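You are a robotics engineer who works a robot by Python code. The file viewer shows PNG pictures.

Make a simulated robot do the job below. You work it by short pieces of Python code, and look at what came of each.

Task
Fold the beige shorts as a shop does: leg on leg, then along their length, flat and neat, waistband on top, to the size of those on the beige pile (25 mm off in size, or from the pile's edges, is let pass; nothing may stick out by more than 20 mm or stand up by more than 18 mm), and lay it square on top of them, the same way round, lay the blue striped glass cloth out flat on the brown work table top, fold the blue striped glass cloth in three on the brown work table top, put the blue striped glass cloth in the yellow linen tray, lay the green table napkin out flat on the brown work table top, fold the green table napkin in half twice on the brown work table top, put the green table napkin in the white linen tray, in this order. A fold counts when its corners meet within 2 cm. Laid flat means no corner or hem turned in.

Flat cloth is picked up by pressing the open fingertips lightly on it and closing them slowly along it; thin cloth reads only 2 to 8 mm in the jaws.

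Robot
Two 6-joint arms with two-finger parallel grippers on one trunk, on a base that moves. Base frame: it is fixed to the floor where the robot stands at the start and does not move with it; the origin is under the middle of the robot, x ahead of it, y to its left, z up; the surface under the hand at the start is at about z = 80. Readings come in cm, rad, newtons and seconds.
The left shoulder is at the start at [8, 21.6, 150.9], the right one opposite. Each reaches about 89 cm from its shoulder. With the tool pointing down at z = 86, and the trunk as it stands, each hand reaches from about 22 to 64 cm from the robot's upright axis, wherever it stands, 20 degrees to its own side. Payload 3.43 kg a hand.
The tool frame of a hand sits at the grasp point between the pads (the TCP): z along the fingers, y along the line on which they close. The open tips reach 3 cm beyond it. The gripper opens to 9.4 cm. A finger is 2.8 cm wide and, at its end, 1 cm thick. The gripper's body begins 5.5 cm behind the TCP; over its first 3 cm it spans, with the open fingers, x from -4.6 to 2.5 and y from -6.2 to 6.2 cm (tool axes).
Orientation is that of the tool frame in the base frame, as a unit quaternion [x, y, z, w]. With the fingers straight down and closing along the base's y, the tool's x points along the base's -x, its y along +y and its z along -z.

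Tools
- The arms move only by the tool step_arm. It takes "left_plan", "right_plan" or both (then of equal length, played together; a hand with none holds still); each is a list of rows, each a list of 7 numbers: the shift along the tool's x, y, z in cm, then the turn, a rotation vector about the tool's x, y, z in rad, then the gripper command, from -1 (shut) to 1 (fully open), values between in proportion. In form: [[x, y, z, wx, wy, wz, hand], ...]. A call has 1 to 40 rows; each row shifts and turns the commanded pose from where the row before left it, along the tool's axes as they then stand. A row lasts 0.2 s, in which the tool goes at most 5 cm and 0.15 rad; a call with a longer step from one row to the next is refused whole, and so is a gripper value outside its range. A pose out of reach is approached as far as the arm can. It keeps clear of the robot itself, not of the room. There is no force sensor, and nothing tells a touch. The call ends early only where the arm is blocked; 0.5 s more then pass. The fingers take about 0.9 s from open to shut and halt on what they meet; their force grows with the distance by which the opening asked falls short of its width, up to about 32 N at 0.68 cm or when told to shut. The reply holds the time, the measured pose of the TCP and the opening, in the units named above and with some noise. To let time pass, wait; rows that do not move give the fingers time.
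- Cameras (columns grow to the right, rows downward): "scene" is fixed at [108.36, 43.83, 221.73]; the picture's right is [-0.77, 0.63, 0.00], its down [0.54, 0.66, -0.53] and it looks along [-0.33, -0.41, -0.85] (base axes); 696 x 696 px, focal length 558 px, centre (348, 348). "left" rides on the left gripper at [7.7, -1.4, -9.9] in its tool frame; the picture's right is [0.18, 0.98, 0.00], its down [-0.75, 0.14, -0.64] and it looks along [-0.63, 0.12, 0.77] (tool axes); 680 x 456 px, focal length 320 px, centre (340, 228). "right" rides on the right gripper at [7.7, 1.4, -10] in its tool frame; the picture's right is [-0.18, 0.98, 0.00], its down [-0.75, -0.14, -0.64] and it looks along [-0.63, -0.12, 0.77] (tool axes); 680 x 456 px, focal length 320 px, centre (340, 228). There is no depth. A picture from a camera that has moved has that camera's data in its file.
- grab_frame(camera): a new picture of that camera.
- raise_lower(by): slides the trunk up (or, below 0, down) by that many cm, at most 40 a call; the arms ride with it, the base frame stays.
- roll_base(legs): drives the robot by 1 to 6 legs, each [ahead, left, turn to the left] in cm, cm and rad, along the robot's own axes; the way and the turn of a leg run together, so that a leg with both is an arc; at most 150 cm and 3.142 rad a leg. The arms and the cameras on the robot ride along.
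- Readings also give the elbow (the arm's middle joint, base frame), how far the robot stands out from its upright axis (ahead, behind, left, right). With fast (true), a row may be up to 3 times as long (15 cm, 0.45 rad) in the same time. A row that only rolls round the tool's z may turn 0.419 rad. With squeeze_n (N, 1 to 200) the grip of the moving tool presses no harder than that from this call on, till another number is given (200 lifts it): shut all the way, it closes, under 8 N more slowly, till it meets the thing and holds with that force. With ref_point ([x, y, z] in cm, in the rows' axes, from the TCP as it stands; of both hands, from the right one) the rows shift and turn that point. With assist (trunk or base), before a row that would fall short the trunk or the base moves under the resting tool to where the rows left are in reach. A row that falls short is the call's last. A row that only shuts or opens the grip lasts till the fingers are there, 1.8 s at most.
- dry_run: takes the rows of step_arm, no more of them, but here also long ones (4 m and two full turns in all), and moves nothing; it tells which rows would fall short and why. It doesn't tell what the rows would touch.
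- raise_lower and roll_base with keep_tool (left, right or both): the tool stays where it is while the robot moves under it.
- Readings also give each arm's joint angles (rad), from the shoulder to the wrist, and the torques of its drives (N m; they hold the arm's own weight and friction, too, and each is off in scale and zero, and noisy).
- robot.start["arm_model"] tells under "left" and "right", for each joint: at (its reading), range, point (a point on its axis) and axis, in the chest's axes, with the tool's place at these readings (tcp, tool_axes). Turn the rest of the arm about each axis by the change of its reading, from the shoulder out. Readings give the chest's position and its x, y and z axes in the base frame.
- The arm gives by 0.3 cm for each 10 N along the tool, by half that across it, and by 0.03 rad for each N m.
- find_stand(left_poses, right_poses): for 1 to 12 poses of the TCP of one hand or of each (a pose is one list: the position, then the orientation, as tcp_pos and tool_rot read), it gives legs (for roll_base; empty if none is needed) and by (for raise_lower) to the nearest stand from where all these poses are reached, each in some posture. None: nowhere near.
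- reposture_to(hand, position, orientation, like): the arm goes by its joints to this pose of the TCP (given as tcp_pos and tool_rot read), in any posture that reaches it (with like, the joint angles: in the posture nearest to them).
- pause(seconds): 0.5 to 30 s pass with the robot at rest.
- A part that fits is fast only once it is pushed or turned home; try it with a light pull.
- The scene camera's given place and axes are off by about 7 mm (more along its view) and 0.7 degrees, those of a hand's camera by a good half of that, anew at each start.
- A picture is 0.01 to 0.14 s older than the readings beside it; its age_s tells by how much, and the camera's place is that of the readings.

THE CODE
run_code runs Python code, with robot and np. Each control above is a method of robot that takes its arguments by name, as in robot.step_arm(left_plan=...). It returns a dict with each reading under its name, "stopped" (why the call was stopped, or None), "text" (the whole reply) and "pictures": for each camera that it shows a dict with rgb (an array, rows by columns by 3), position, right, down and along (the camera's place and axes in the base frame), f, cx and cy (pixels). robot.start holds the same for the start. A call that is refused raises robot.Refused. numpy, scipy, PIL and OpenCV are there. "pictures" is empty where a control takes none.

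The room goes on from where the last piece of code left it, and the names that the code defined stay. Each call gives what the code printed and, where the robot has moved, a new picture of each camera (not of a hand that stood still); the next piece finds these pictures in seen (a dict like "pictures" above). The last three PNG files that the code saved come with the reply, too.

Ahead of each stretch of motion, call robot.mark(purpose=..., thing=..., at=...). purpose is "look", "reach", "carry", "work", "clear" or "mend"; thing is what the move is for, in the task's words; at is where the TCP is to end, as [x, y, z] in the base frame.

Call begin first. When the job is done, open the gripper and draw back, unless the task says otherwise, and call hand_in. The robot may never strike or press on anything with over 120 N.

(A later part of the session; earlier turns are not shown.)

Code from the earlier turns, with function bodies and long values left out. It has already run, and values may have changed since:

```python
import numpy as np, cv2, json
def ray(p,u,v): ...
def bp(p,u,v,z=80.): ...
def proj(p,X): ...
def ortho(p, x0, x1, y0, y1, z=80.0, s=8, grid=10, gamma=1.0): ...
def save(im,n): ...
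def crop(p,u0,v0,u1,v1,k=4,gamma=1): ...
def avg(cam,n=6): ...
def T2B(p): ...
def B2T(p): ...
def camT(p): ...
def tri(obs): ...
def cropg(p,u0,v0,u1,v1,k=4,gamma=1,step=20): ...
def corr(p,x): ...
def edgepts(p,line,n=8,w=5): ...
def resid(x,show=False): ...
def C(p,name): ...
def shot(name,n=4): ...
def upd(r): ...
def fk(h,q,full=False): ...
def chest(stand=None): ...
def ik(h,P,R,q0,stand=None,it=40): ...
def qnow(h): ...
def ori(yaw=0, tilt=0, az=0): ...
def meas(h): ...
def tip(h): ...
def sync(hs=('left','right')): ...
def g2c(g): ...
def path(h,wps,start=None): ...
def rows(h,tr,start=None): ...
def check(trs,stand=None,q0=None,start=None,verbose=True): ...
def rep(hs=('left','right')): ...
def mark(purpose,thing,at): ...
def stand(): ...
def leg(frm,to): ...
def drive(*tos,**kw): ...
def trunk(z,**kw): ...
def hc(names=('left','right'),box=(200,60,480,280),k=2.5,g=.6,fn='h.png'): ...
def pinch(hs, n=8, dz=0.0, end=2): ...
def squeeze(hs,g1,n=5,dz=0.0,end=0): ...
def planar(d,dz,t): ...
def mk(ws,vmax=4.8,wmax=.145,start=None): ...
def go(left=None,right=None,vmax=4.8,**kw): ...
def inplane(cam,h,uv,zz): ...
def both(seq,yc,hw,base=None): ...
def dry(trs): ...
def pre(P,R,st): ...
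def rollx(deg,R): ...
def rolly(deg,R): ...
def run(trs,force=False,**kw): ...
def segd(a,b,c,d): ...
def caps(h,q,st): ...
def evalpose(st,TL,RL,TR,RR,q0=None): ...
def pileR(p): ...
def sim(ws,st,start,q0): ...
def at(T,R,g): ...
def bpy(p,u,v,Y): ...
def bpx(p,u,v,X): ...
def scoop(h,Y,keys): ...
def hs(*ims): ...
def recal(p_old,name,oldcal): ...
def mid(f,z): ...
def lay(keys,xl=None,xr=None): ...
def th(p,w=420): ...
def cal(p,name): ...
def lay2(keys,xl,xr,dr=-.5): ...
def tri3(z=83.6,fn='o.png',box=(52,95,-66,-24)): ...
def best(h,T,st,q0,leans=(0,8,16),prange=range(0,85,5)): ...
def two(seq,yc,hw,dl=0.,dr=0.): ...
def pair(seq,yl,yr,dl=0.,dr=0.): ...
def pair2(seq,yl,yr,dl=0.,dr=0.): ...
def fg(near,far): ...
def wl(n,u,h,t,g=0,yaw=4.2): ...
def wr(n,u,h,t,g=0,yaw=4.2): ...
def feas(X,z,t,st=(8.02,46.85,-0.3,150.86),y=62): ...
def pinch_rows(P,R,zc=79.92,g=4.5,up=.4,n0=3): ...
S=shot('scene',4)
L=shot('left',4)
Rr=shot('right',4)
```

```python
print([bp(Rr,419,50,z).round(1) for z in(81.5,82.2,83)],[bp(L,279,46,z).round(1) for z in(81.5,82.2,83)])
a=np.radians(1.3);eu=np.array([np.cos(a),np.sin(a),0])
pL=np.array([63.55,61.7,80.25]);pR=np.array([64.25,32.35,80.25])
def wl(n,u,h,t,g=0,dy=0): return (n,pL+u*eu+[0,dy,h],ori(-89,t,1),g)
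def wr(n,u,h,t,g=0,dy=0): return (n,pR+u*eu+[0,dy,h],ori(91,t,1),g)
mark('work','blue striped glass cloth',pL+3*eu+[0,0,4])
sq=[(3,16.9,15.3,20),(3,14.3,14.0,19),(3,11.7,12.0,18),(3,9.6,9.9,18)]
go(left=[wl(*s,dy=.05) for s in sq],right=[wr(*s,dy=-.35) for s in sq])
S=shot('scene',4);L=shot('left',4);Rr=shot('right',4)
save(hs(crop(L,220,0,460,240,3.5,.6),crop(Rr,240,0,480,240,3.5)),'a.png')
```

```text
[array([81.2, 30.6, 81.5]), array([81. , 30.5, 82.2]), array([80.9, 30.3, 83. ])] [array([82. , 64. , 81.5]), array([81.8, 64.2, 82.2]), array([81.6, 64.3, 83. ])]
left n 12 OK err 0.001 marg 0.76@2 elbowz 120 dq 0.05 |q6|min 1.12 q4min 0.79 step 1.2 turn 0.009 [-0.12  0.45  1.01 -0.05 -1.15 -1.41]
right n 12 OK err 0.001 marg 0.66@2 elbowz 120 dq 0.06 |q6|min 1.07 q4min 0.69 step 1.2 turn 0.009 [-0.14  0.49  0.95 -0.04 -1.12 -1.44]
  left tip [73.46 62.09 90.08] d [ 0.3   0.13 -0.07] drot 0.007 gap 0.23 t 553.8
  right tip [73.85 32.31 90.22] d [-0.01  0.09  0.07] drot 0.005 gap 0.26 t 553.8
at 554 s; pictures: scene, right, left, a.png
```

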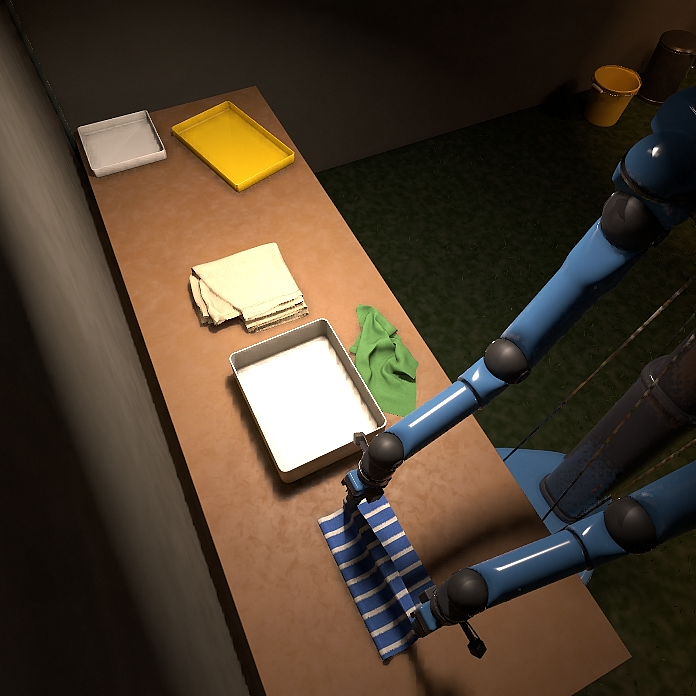

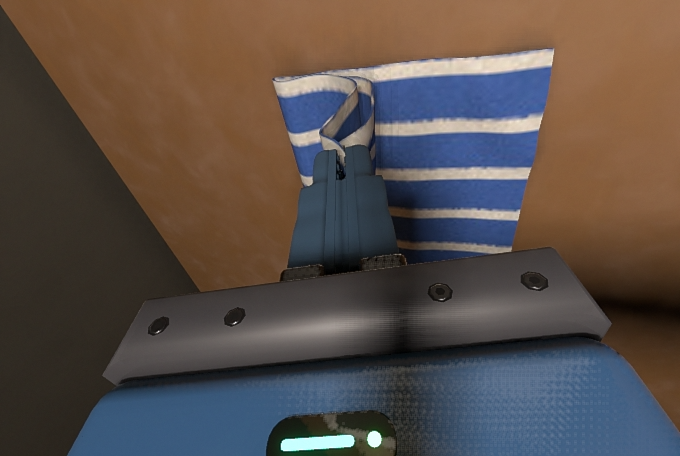

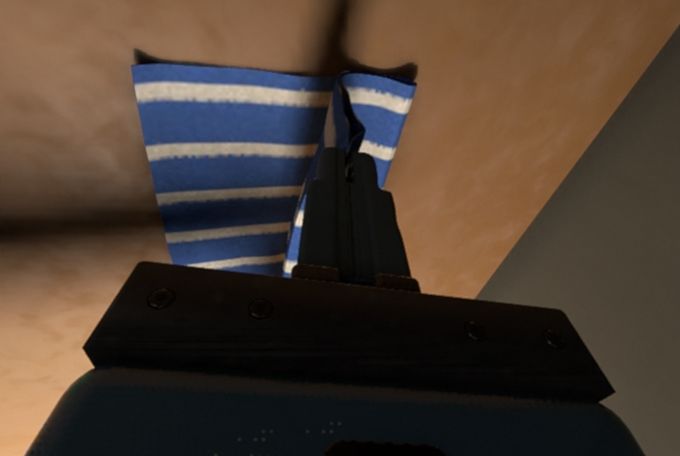

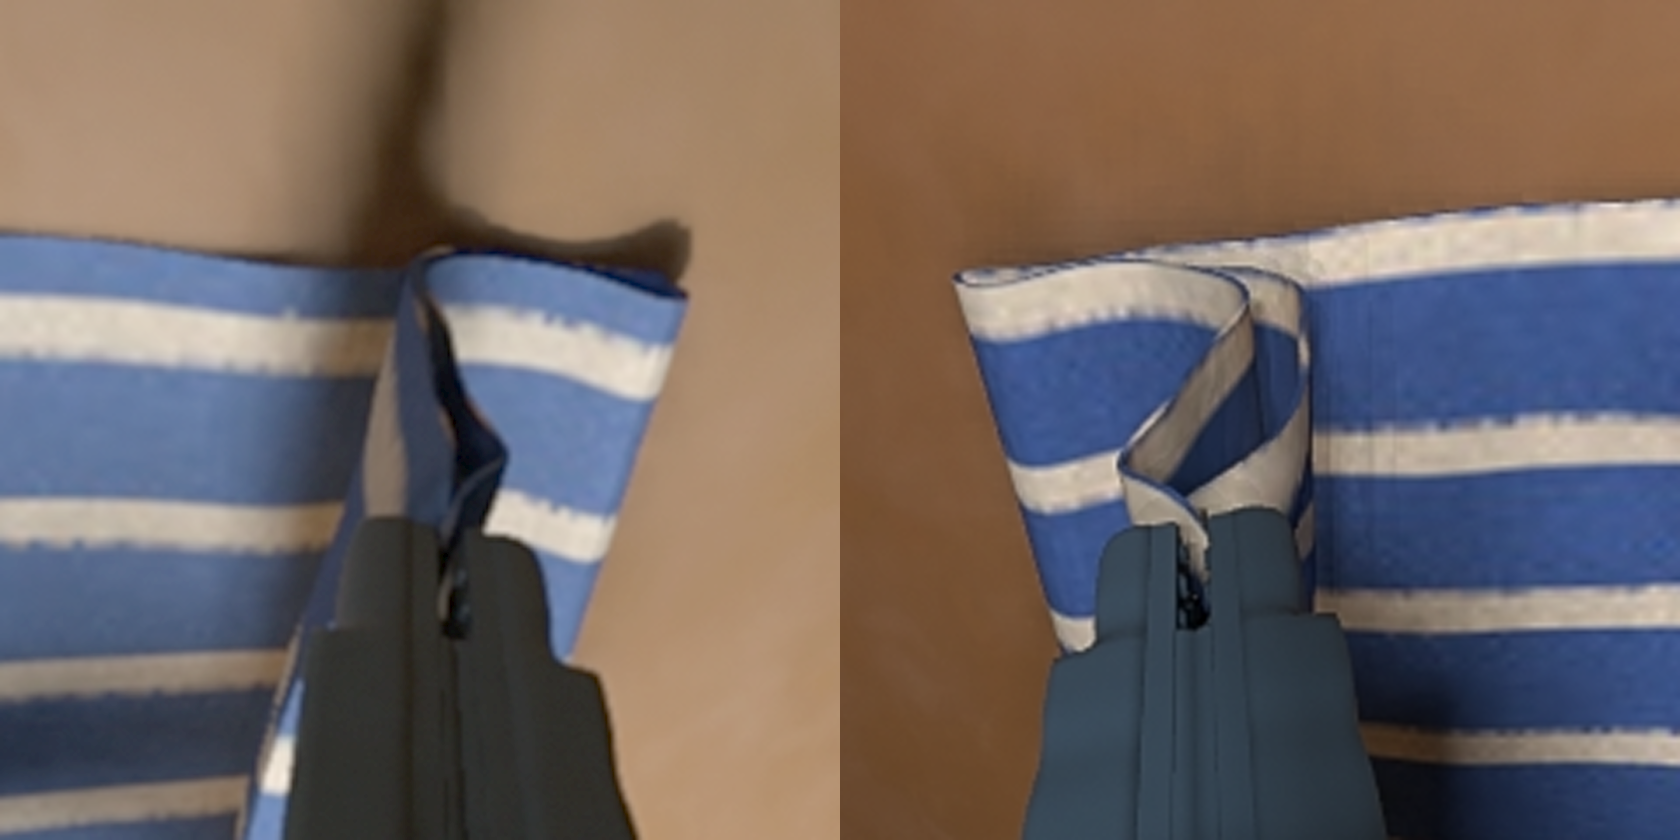

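```python
save(hs(crop(Rr,262,55,382,115,8),crop(L,325,50,425,110,8,.55)),'b.png')
save(hs(ortho(L,60,86,56,68,80.5,32,2,0.6),ortho(Rr,60,86,26,38,80.5,32,2)),'a.png')
print('L corner',bp(L,132,66,80.5).round(2),'fold',bp(L,416,84,80.7).round(2),'R corner',bp(Rr,554,49,80.3).round(2),'fold',bp(Rr,273,79,80.7).round(2))
```

```text
L corner [64.16 63.14 80.5 ] fold [82.06 64.05 80.7 ] R corner [64.44 29.97 80.3 ] fold [81.96 30.09 80.7 ]
at 554 s; pictures: b.png, a.png
```

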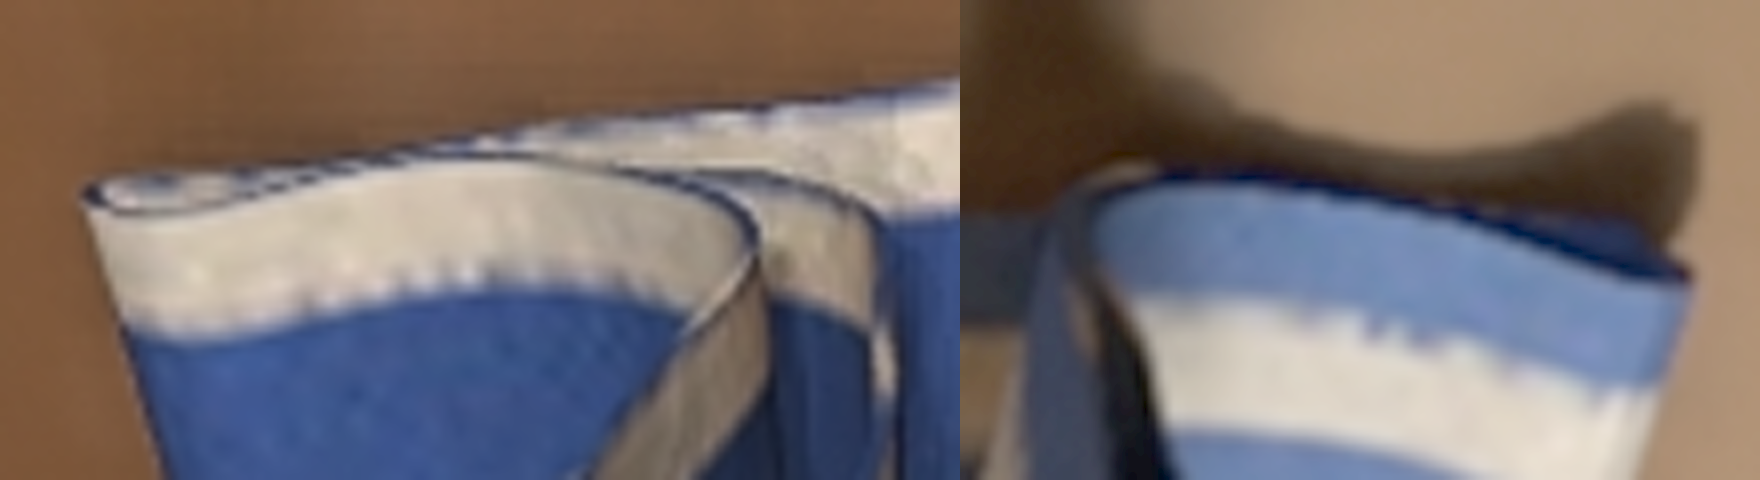

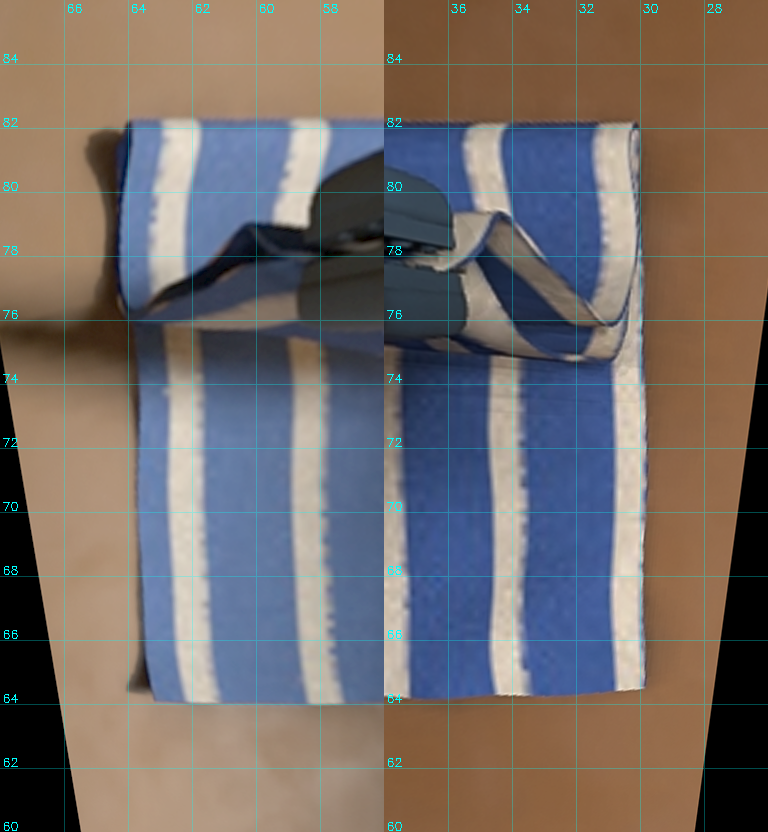

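```python
w=pair([(3,71.0,87.1,19,0),(3,68.7,84.2,21,0),(3,66.8,81.9,24,0)],61.65,32.0,dl=-.1,dr=.15)
go(**w)
L=shot('left',4);Rr=shot('right',4)
save(hs(ortho(L,60,86,56,68,80.6,32,2,0.6),ortho(Rr,60,86,26,38,80.6,32,2)),'a.png')
```

```text
left n 9 OK err 0.001 marg 0.87@0 elbowz 116 dq 0.04 |q6|min 0.85 q4min 1.02 step 1.6 turn 0.020 [-0.15  0.24  1.02 -0.09 -0.85 -1.37]
right n 9 OK err 0.001 marg 0.89@0 elbowz 117 dq 0.04 |q6|min 0.84 q4min 0.96 step 1.7 turn 0.020 [-0.17  0.26  0.99 -0.09 -0.84 -1.36]
  left tip [66.94 61.77 81.94] d [0.24 0.1  0.04] drot 0.008 gap 0.23 t 556.2
  right tip [67.12 32.03 81.97] d [0.16 0.02 0.06] drot 0.008 gap 0.26 t 556.2
at 556 s; pictures: scene, right, left, a.png
```

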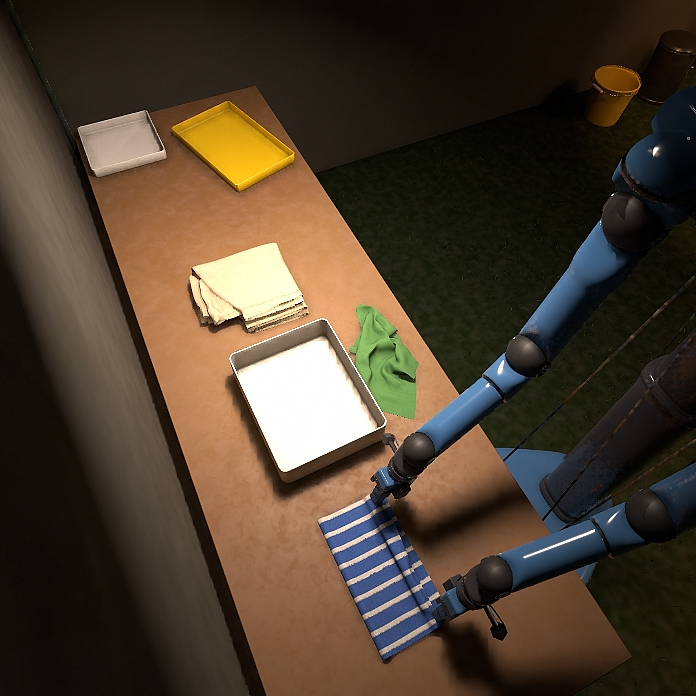

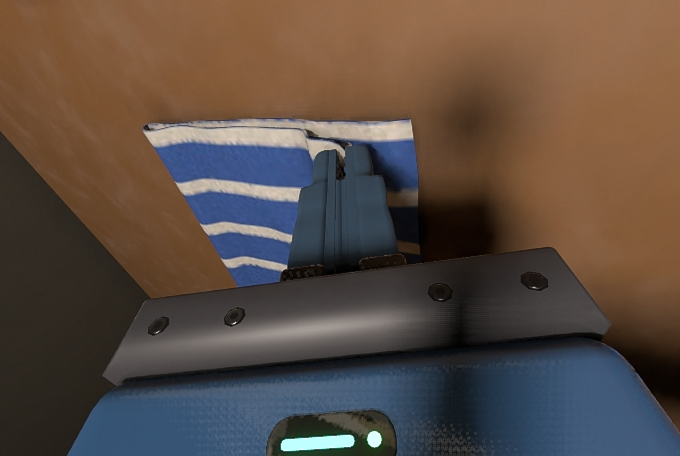

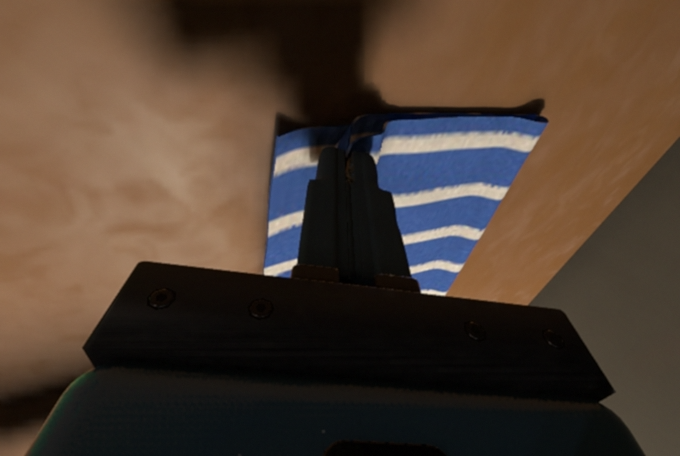

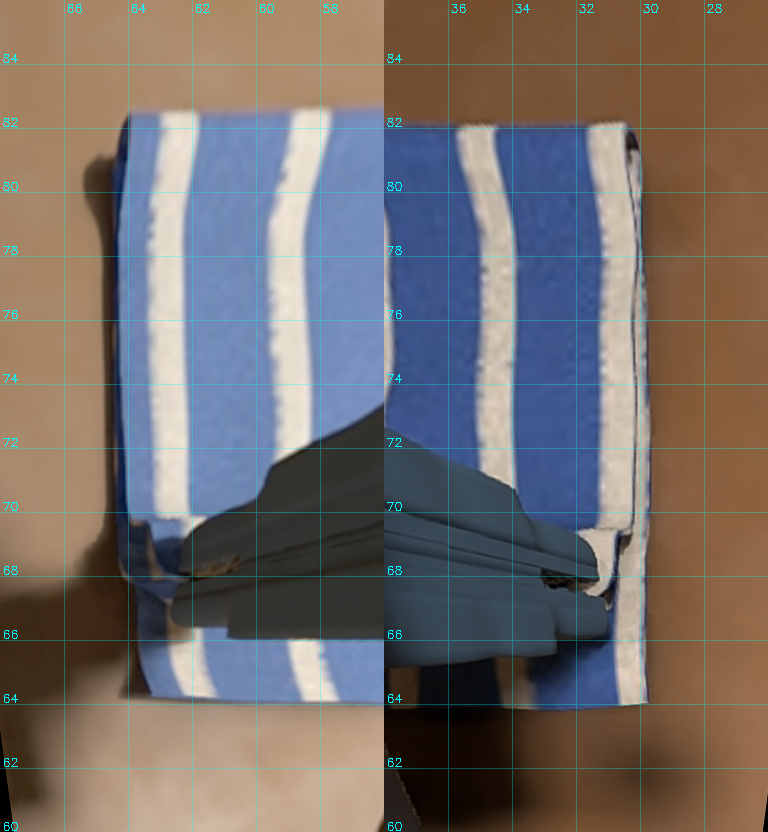

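```python
S=shot('scene',6)
save(hs(crop(Rr,270,100,380,190,8),crop(L,310,95,420,185,8,.55)),'b.png');save(crop(S,330,470,470,660,6),'a.png')
```

```text
at 556 s; pictures: b.png, a.png
```

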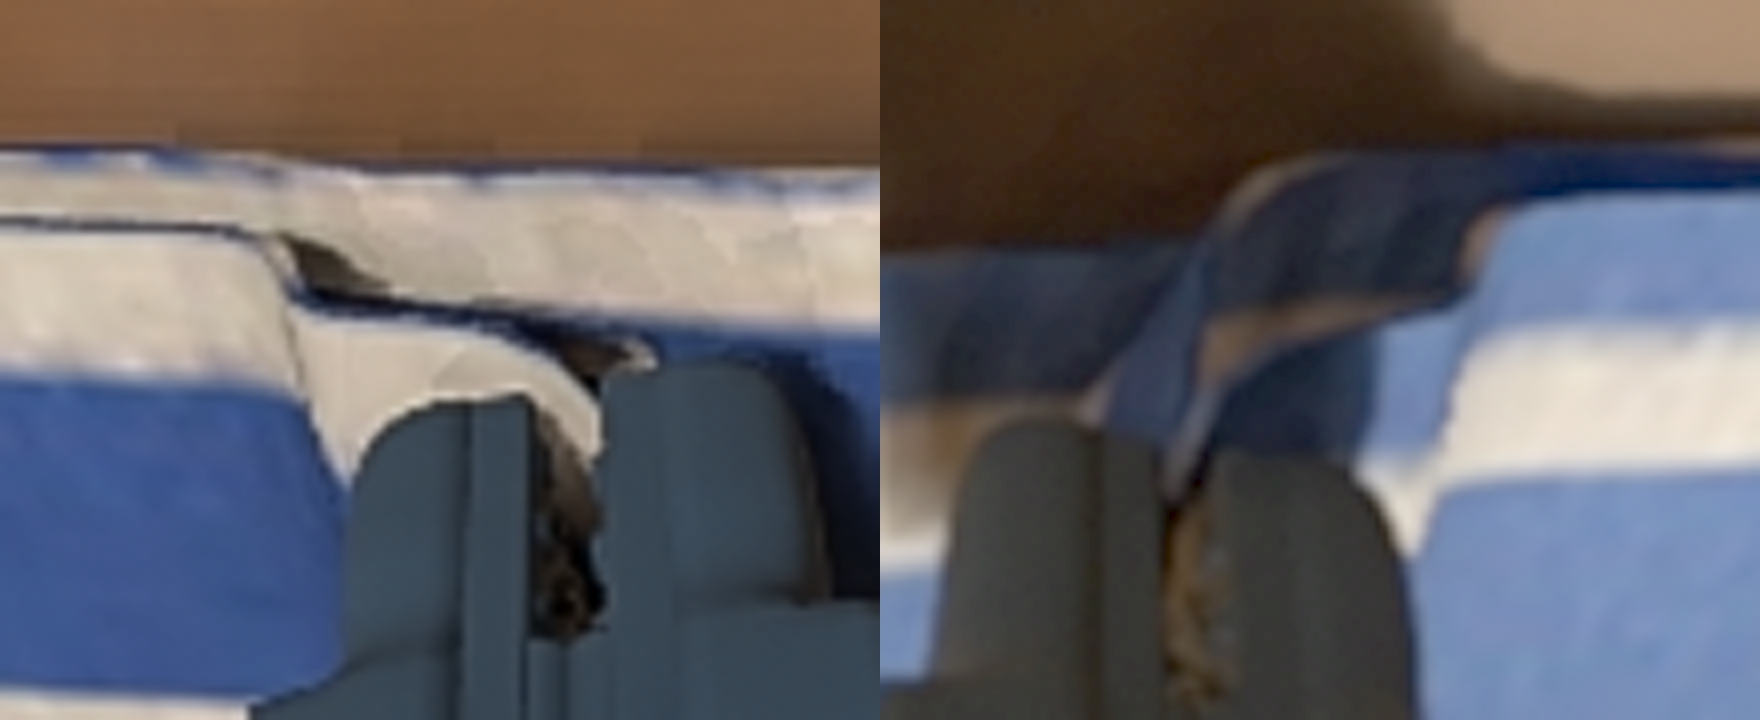

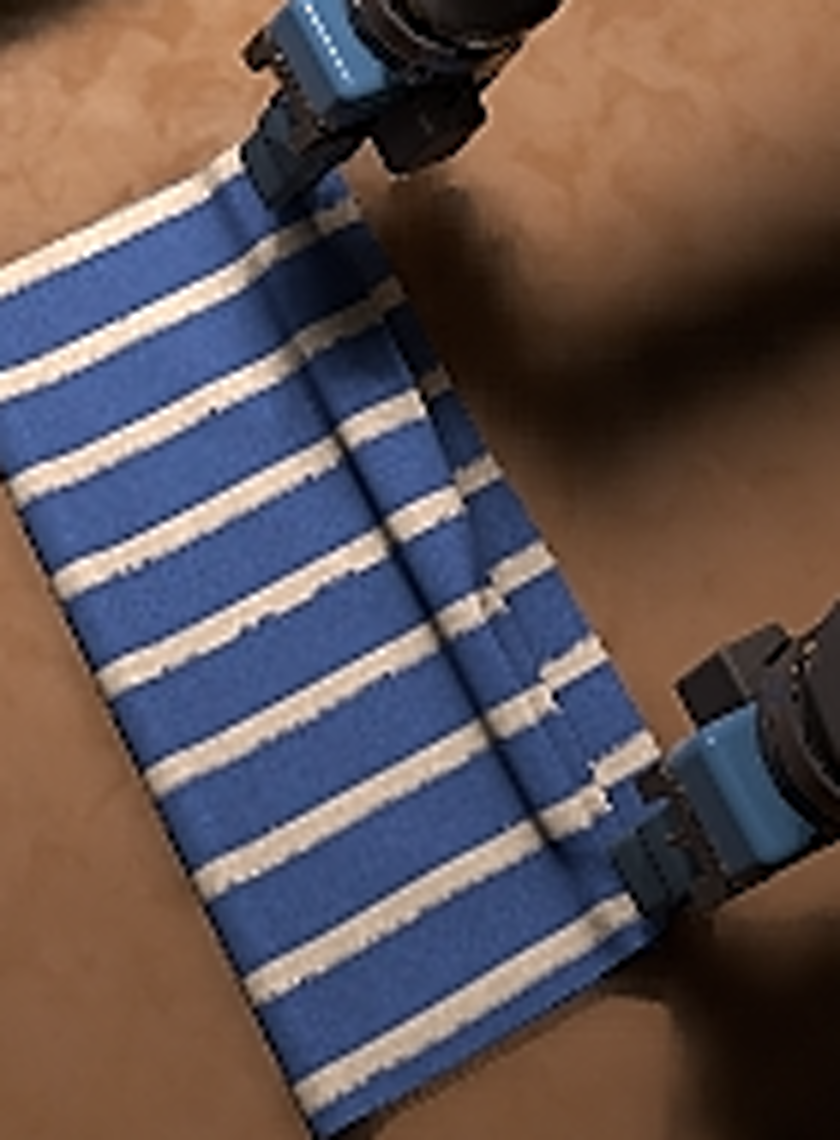

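```python
go(**pair([(2,66.0,81.7,25,0)],61.65,32.0,dl=-.1,dr=.1))
mark('clear','blue striped glass cloth',[61,61.7,88])
go(**pair([(3,65.2,81.9,21,4.5),(4,60.8,81.9,10,4.5),(3,62,86,2,4.5)],61.65,32.0,dl=-.1,dr=.1))
upd(robot.pause(seconds=1.0))
S=shot('scene',6);L=shot('left',4);Rr=shot('right',4)
save(hs(ortho(L,60,86,56,68,80.6,32,2,0.6),ortho(Rr,60,86,26,38,80.6,32,2)),'a.png');save(ortho(S,55,90,25,70,80.5,20,5),'b.png')
```

```text
left n 2 OK err 0.000 marg 1.00@0 elbowz 116 dq 0.02 |q6|min 0.83 q4min 1.03 step 0.4 turn 0.009 [-0.16  0.21  1.05 -0.09 -0.83 -1.36]
right n 2 OK err 0.000 marg 0.97@0 elbowz 116 dq 0.02 |q6|min 0.83 q4min 1.01 step 0.5 turn 0.009 [-0.17  0.23  1.03 -0.1  -0.83 -1.35]
  left tip [65.97 61.95 81.86] d [0.06 0.3  0.15] drot 0.005 gap 0.23 t 557.1
  right tip [66.12 32.12 81.82] d [0.01 0.1  0.11] drot 0.008 gap 0.26 t 557.1
left n 10 OK err 0.001 marg 0.60@9 elbowz 116 dq 0.10 |q6|min 0.86 q4min 1.05 step 2.1 turn 0.052 [-0.14  0.31  1.13 -0.   -1.4  -1.42]
right n 10 OK err 0.001 marg 0.61@9 elbowz 116 dq 0.10 |q6|min 0.85 q4min 1.03 step 2.1 turn 0.052 [-0.15  0.32  1.11 -0.01 -1.4  -1.42]
  left tip [61.98 61.78 85.97] d [ 0.07  0.11 -0.03] drot 0.008 gap 4.53 t 559.6
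  right tip [62.27 31.95 86.15] d [ 0.15 -0.07  0.15] drot 0.008 gap 4.46 t 559.6
at 561 s; pictures: scene, right, left, a.png, b.png
```

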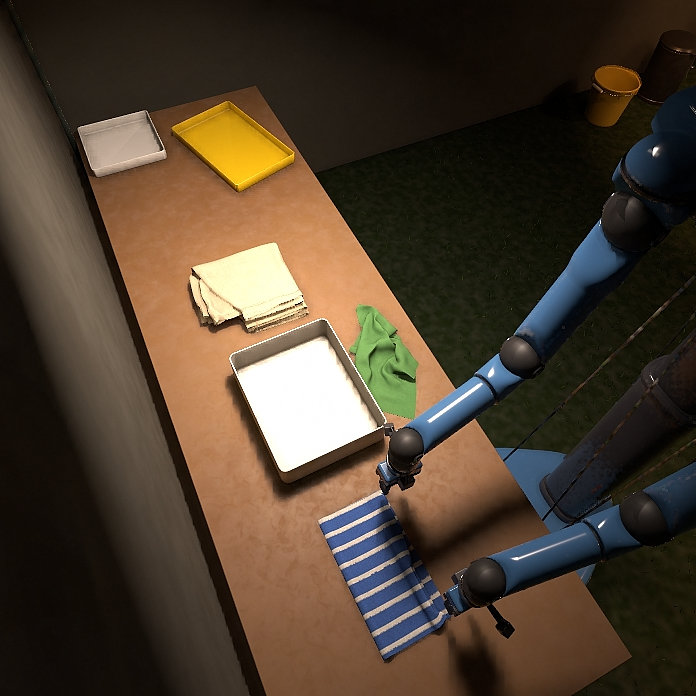

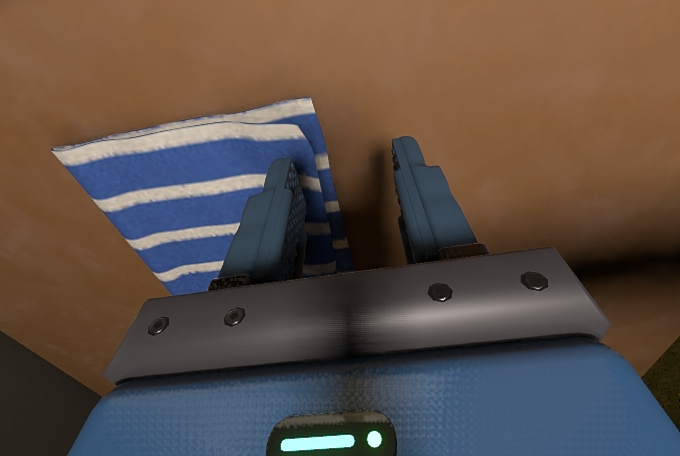

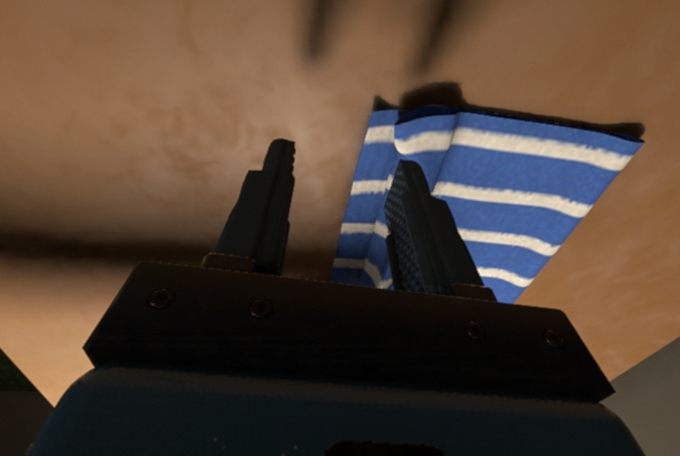

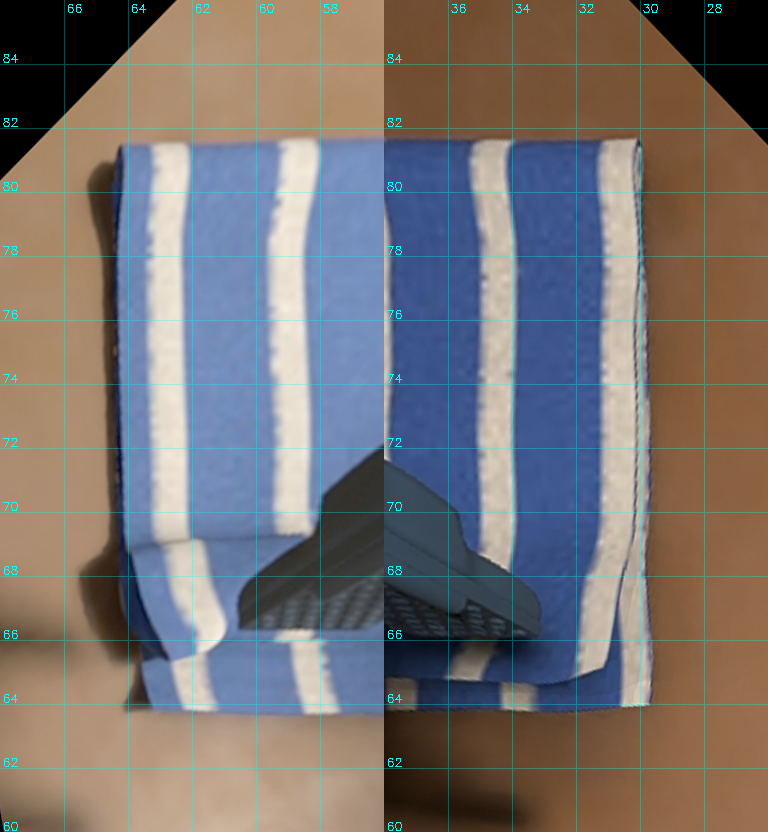

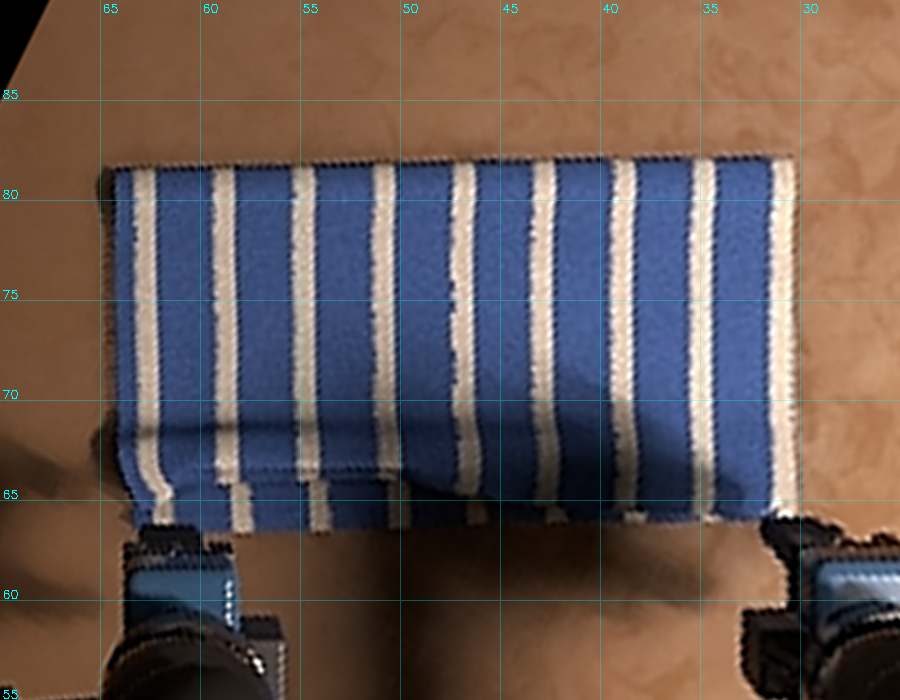

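```python
trunk(143,keep_tool='both')
mark('work','blue striped glass cloth',[66,62.2,84])
sq=[(4,72.5,85,0,4.5),(3,74.2,81.3,0,4.5),(2,73.0,80.9,0,4.5),(6,66.6,80.85,0,4.5),(3,65.6,81.0,0,4.5),(3,66.5,84.5,0,4.5)]
go(**pair(sq,62.1,31.7))
S=shot('scene',6);L=shot('left',4);Rr=shot('right',4)
save(hs(ortho(L,60,86,56,68,80.6,32,2,0.6),ortho(Rr,60,86,26,38,80.6,32,2)),'a.png');save(hs(crop(L,230,70,450,230,4,.55),crop(Rr,230,70,450,230,4)),'b.png')
```

```text
trunk 143.3 None
left n 21 BAD err 5.365 marg -46.82@16 elbowz 110 dq 8.08 |q6|min 0.95 q4min 0.02 step 3.6 turn 0.011 [-0.12 44.43  1.1   0.   48.71 -1.45]
right n 21 BAD err 0.331 marg 0.25@8 elbowz 110 dq 0.25 |q6|min 1.13 q4min 0.28 step 3.5 turn 0.012 [-0.13  0.46  1.09 -0.   -1.55 -1.44]
Traceback (most recent call last):
  File "code192", line 4, in <module>
    go(**pair(sq,62.1,31.7))
    ~~^^^^^^^^^^^^^^^^^^^^^^
  File "code24", line 13, in go
    return run(mk({h:w for h,w in(('left',left),('right',right)) if w is not None},vmax),**kw)
  File "code55", line 3, in run
    if not check(trs) and not force: raise Exception('not reachable')
                                     ^^^^^^^^^^^^^^^^^^^^^^^^^^^^^^^^
Exception: not reachable
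at 562 s; pictures: scene
```

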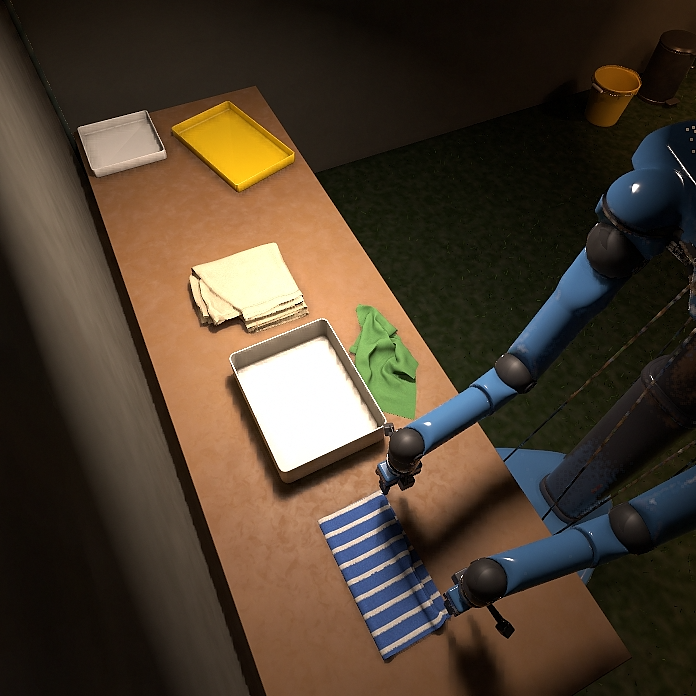

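```python
sq=[(4,71.0,85.2,8,4.5),(3,73.2,81.9,10,4.5),(2,72.4,81.42,10,4.5),(6,66.6,81.15,6,4.5),(3,65.4,81.15,4,4.5),(3,66.3,84.5,0,4.5)]
go(**pair(sq,62.1,31.7))
S=shot('scene',6);L=shot('left',4);Rr=shot('right',4)
save(hs(ortho(L,60,86,56,68,80.6,32,2,0.6),ortho(Rr,60,86,26,38,80.6,32,2)),'a.png');save(hs(crop(L,230,70,450,230,4,.55),crop(Rr,230,70,450,230,4)),'b.png')
```

```text
left n 21 OK err 0.001 marg 0.39@0 elbowz 110 dq 0.13 |q6|min 1.19 q4min 0.79 step 3.0 turn 0.030 [-0.12  0.44  1.11  0.   -1.56 -1.45]
right n 21 OK err 0.001 marg 0.39@0 elbowz 110 dq 0.13 |q6|min 1.18 q4min 0.76 step 2.9 turn 0.029 [-0.13  0.45  1.1  -0.   -1.55 -1.44]
  left tip [66.24 62.2  84.46] d [-0.08  0.11 -0.04] drot 0.007 gap 4.53 t 567.0
  right tip [66.43 31.75 84.55] d [0.12 0.07 0.05] drot 0.008 gap 4.46 t 567.0
at 567 s; pictures: scene, right, left, a.png, b.png
```

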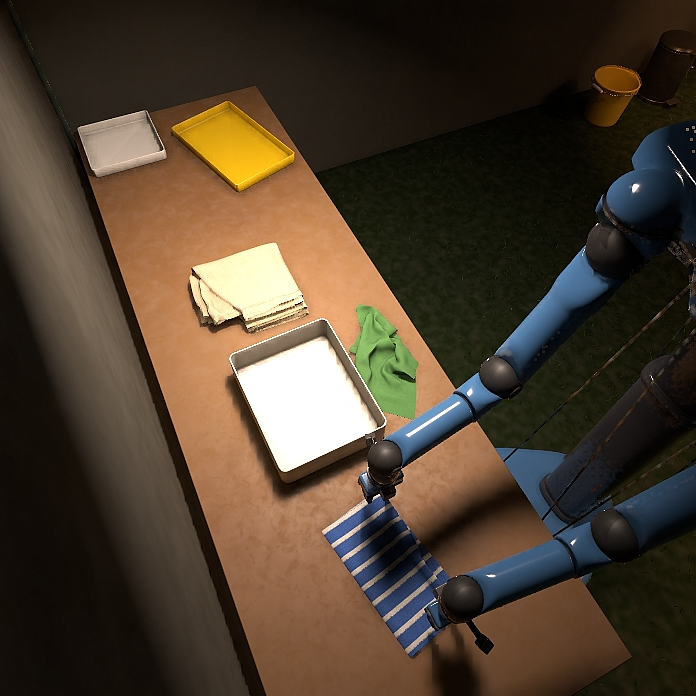

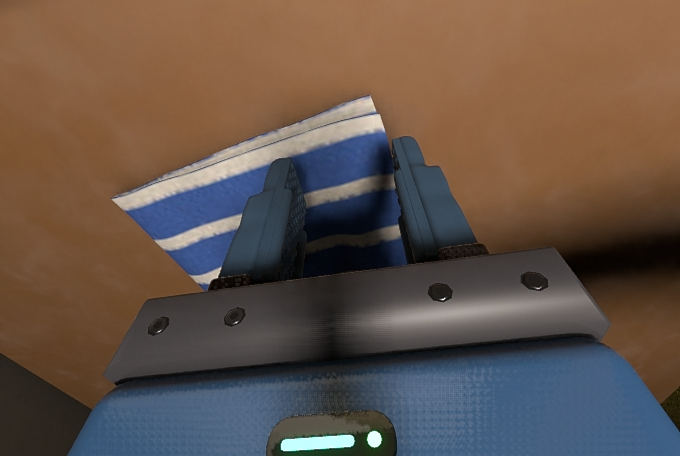

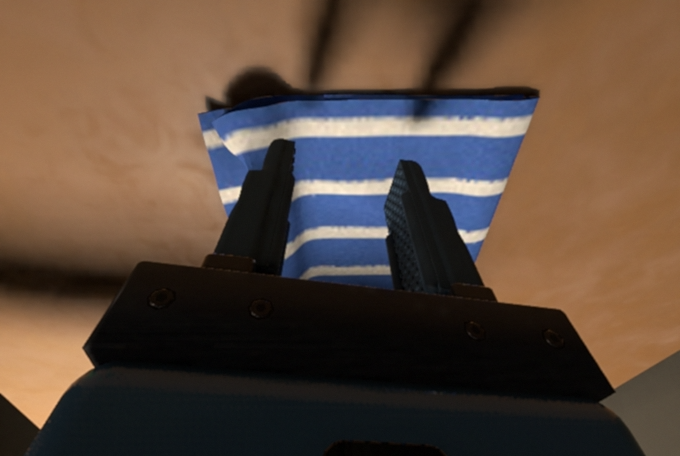

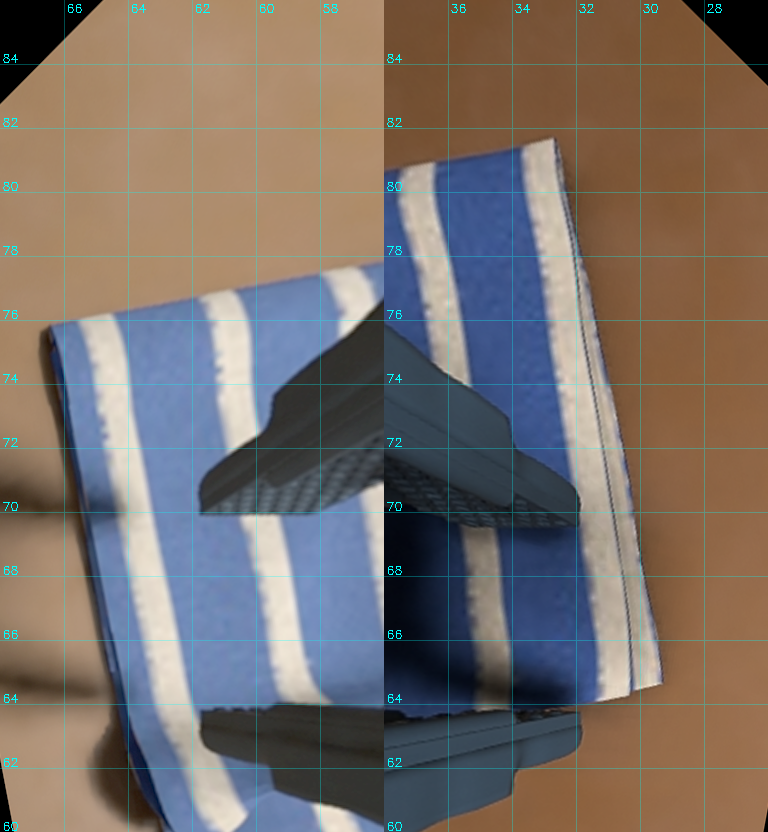

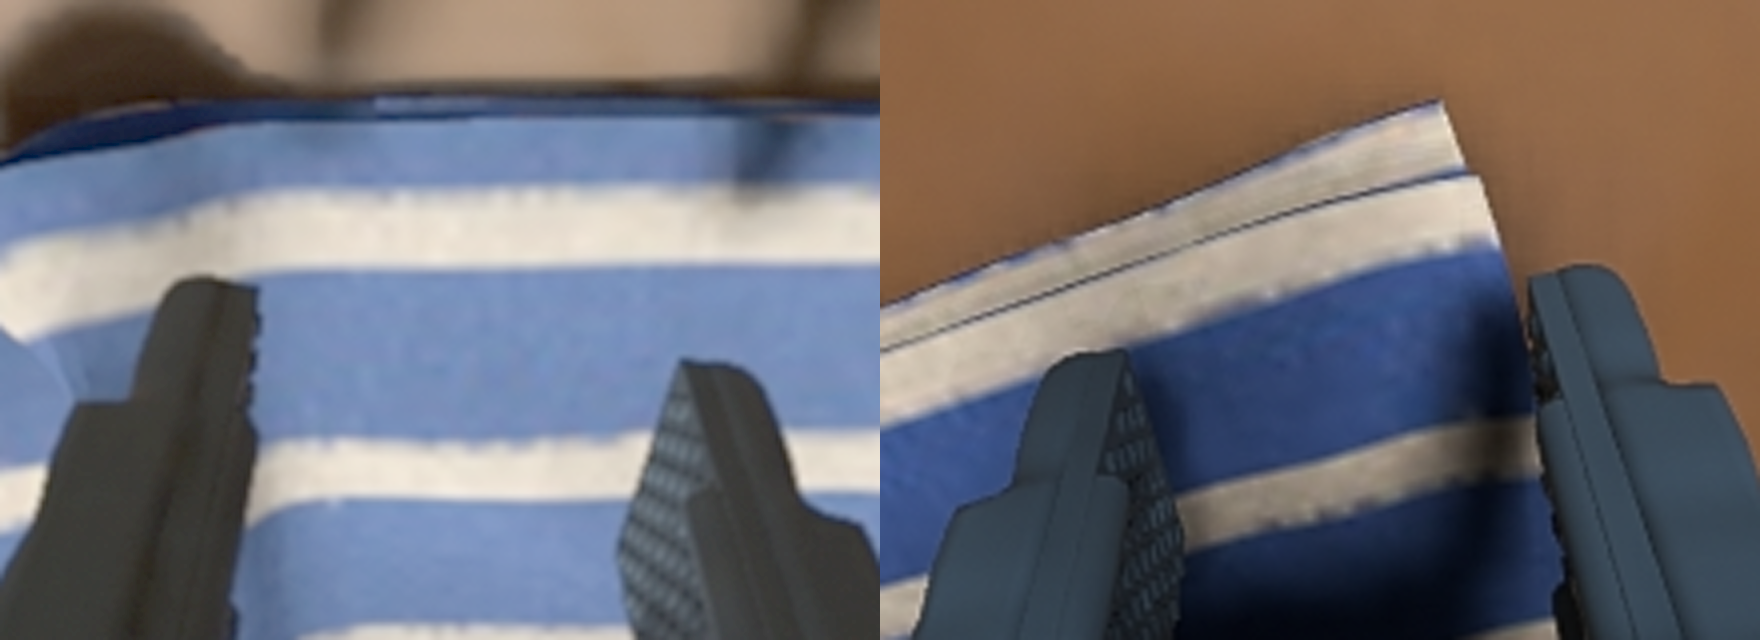

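```python
save(cropg(L,180,55,330,230,6,.6,10),'b.png');save(hs(ortho(L,54,80,52,70,80.6,32,2,0.6),ortho(S,54,86,26,70,80.5,26,5)),'a.png')
print(L['position'],bp(L,198.5,113,80.5).round(2),[bp(L,213,120,z).round(2) for z in(80.6,81,81.5)])
```

```text
[64.71635142 69.83313567 97.36449682] [58.7  62.35 80.5 ] [array([59.46, 62.15, 80.6 ]), array([59.58, 62.33, 81.  ]), array([59.74, 62.56, 81.5 ])]
at 567 s; pictures: b.png, a.png
```

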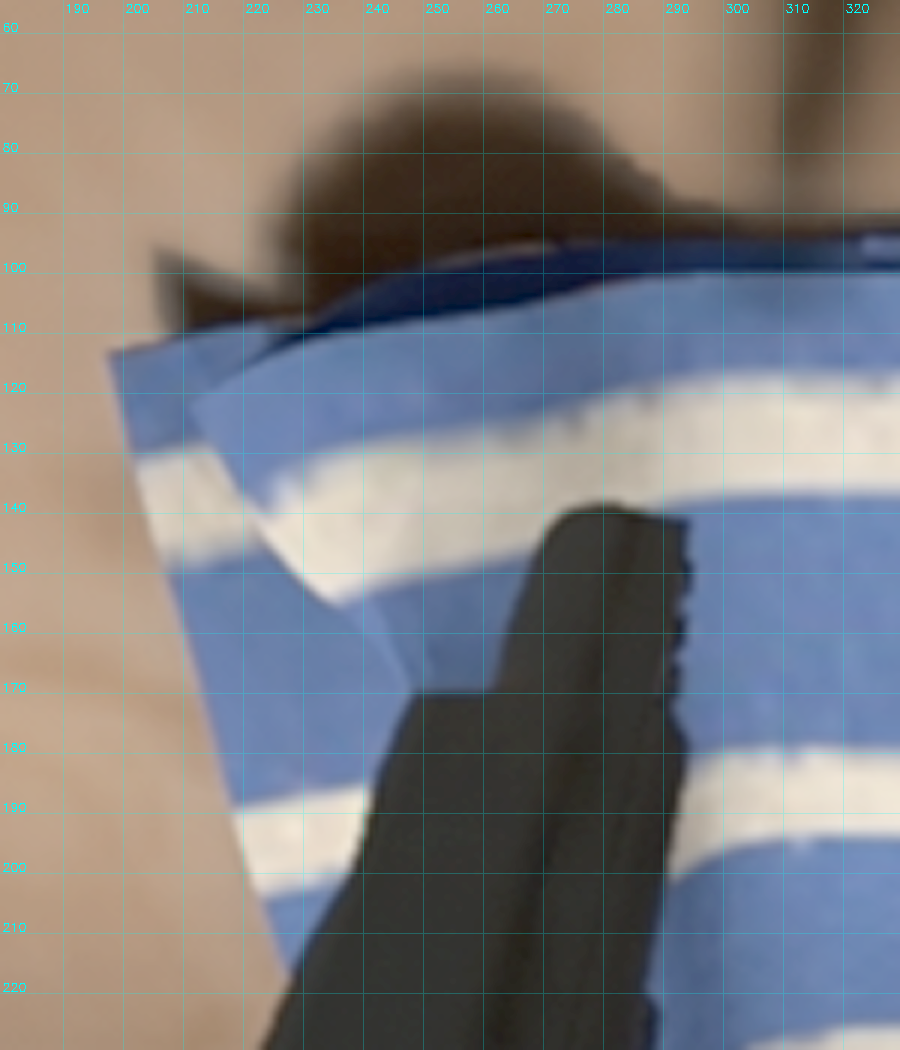

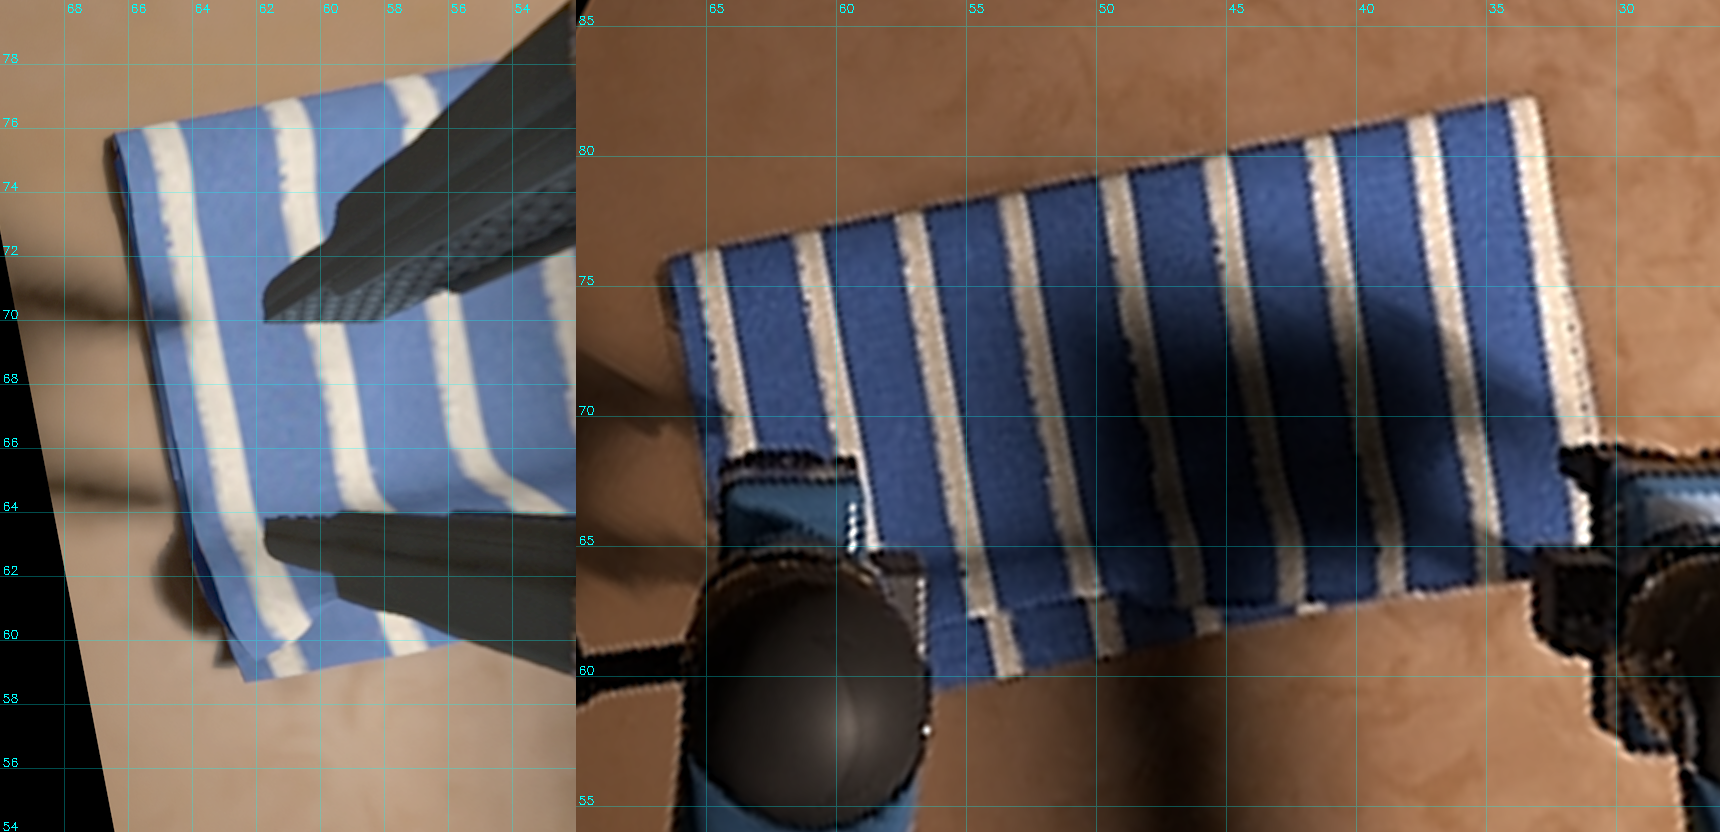

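```python
a=np.radians(10.1);eu=np.array([np.cos(a),np.sin(a),0]);ev=np.array([-np.sin(a),np.cos(a),0])
A=np.array([58.7,62.35,0]);B=np.array([64.6,29.3,0])
def PA(u,v,z): return A+u*eu+v*ev+[0,0,z]
def PB(u,v,z): return B+u*eu+v*ev+[0,0,z]
RL=ori(-79.9,4,10.1);RR=ori(100.1,0,0)
mark('work','blue striped glass cloth',PA(4.5,-5.5,83.7))
go(left=[(4,PA(6.4,-5.5,83.6),RL,4.5),(2,PA(6.1,-5.5,82.5),None,4.5),(4,PA(4.6,-5.5,81.0),None,4.5),(2,PA(4.4,-5.5,80.65),None,4.5),(2,PA(4.4,-5.5,80.67),None,4.5),(3,PA(4.4,-5,83.2),None,4.5),(3,PA(3.6,-2.4,84.5),ori(-79.9,0,0),4.7)],
   right=[(10,PB(3.55,2.6,84.5),RR,4.7),(10,None,None,None)])
S=shot('scene',6);L=shot('left',4);Rr=shot('right',4)
save(hs(ortho(L,54,80,52,70,80.6,32,2,0.6),ortho(S,54,86,26,70,80.5,26,5)),'a.png');save(hs(crop(L,230,70,450,230,4,.55),crop(Rr,230,70,450,230,4)),'b.png')
```

```text
left n 20 OK err 0.001 marg 0.39@19 elbowz 110 dq 0.08 |q6|min 1.41 q4min 1.11 step 1.4 turn 0.056 [-0.16  0.33  1.29  0.   -1.62 -1.23]
right n 20 OK err 0.000 marg 0.46@0 elbowz 112 dq 0.02 |q6|min 1.52 q4min 1.01 step 0.2 turn 0.022 [-0.15  0.5   1.01 -0.   -1.52 -1.61]
  left tip [62.65 60.63 84.59] d [-0.01  0.02  0.09] drot 0.006 gap 4.74 t 571.6
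  right tip [67.67 32.52 84.55] d [0.03 0.06 0.05] drot 0.007 gap 4.68 t 571.6
at 572 s; pictures: scene, right, left, a.png, b.png
```

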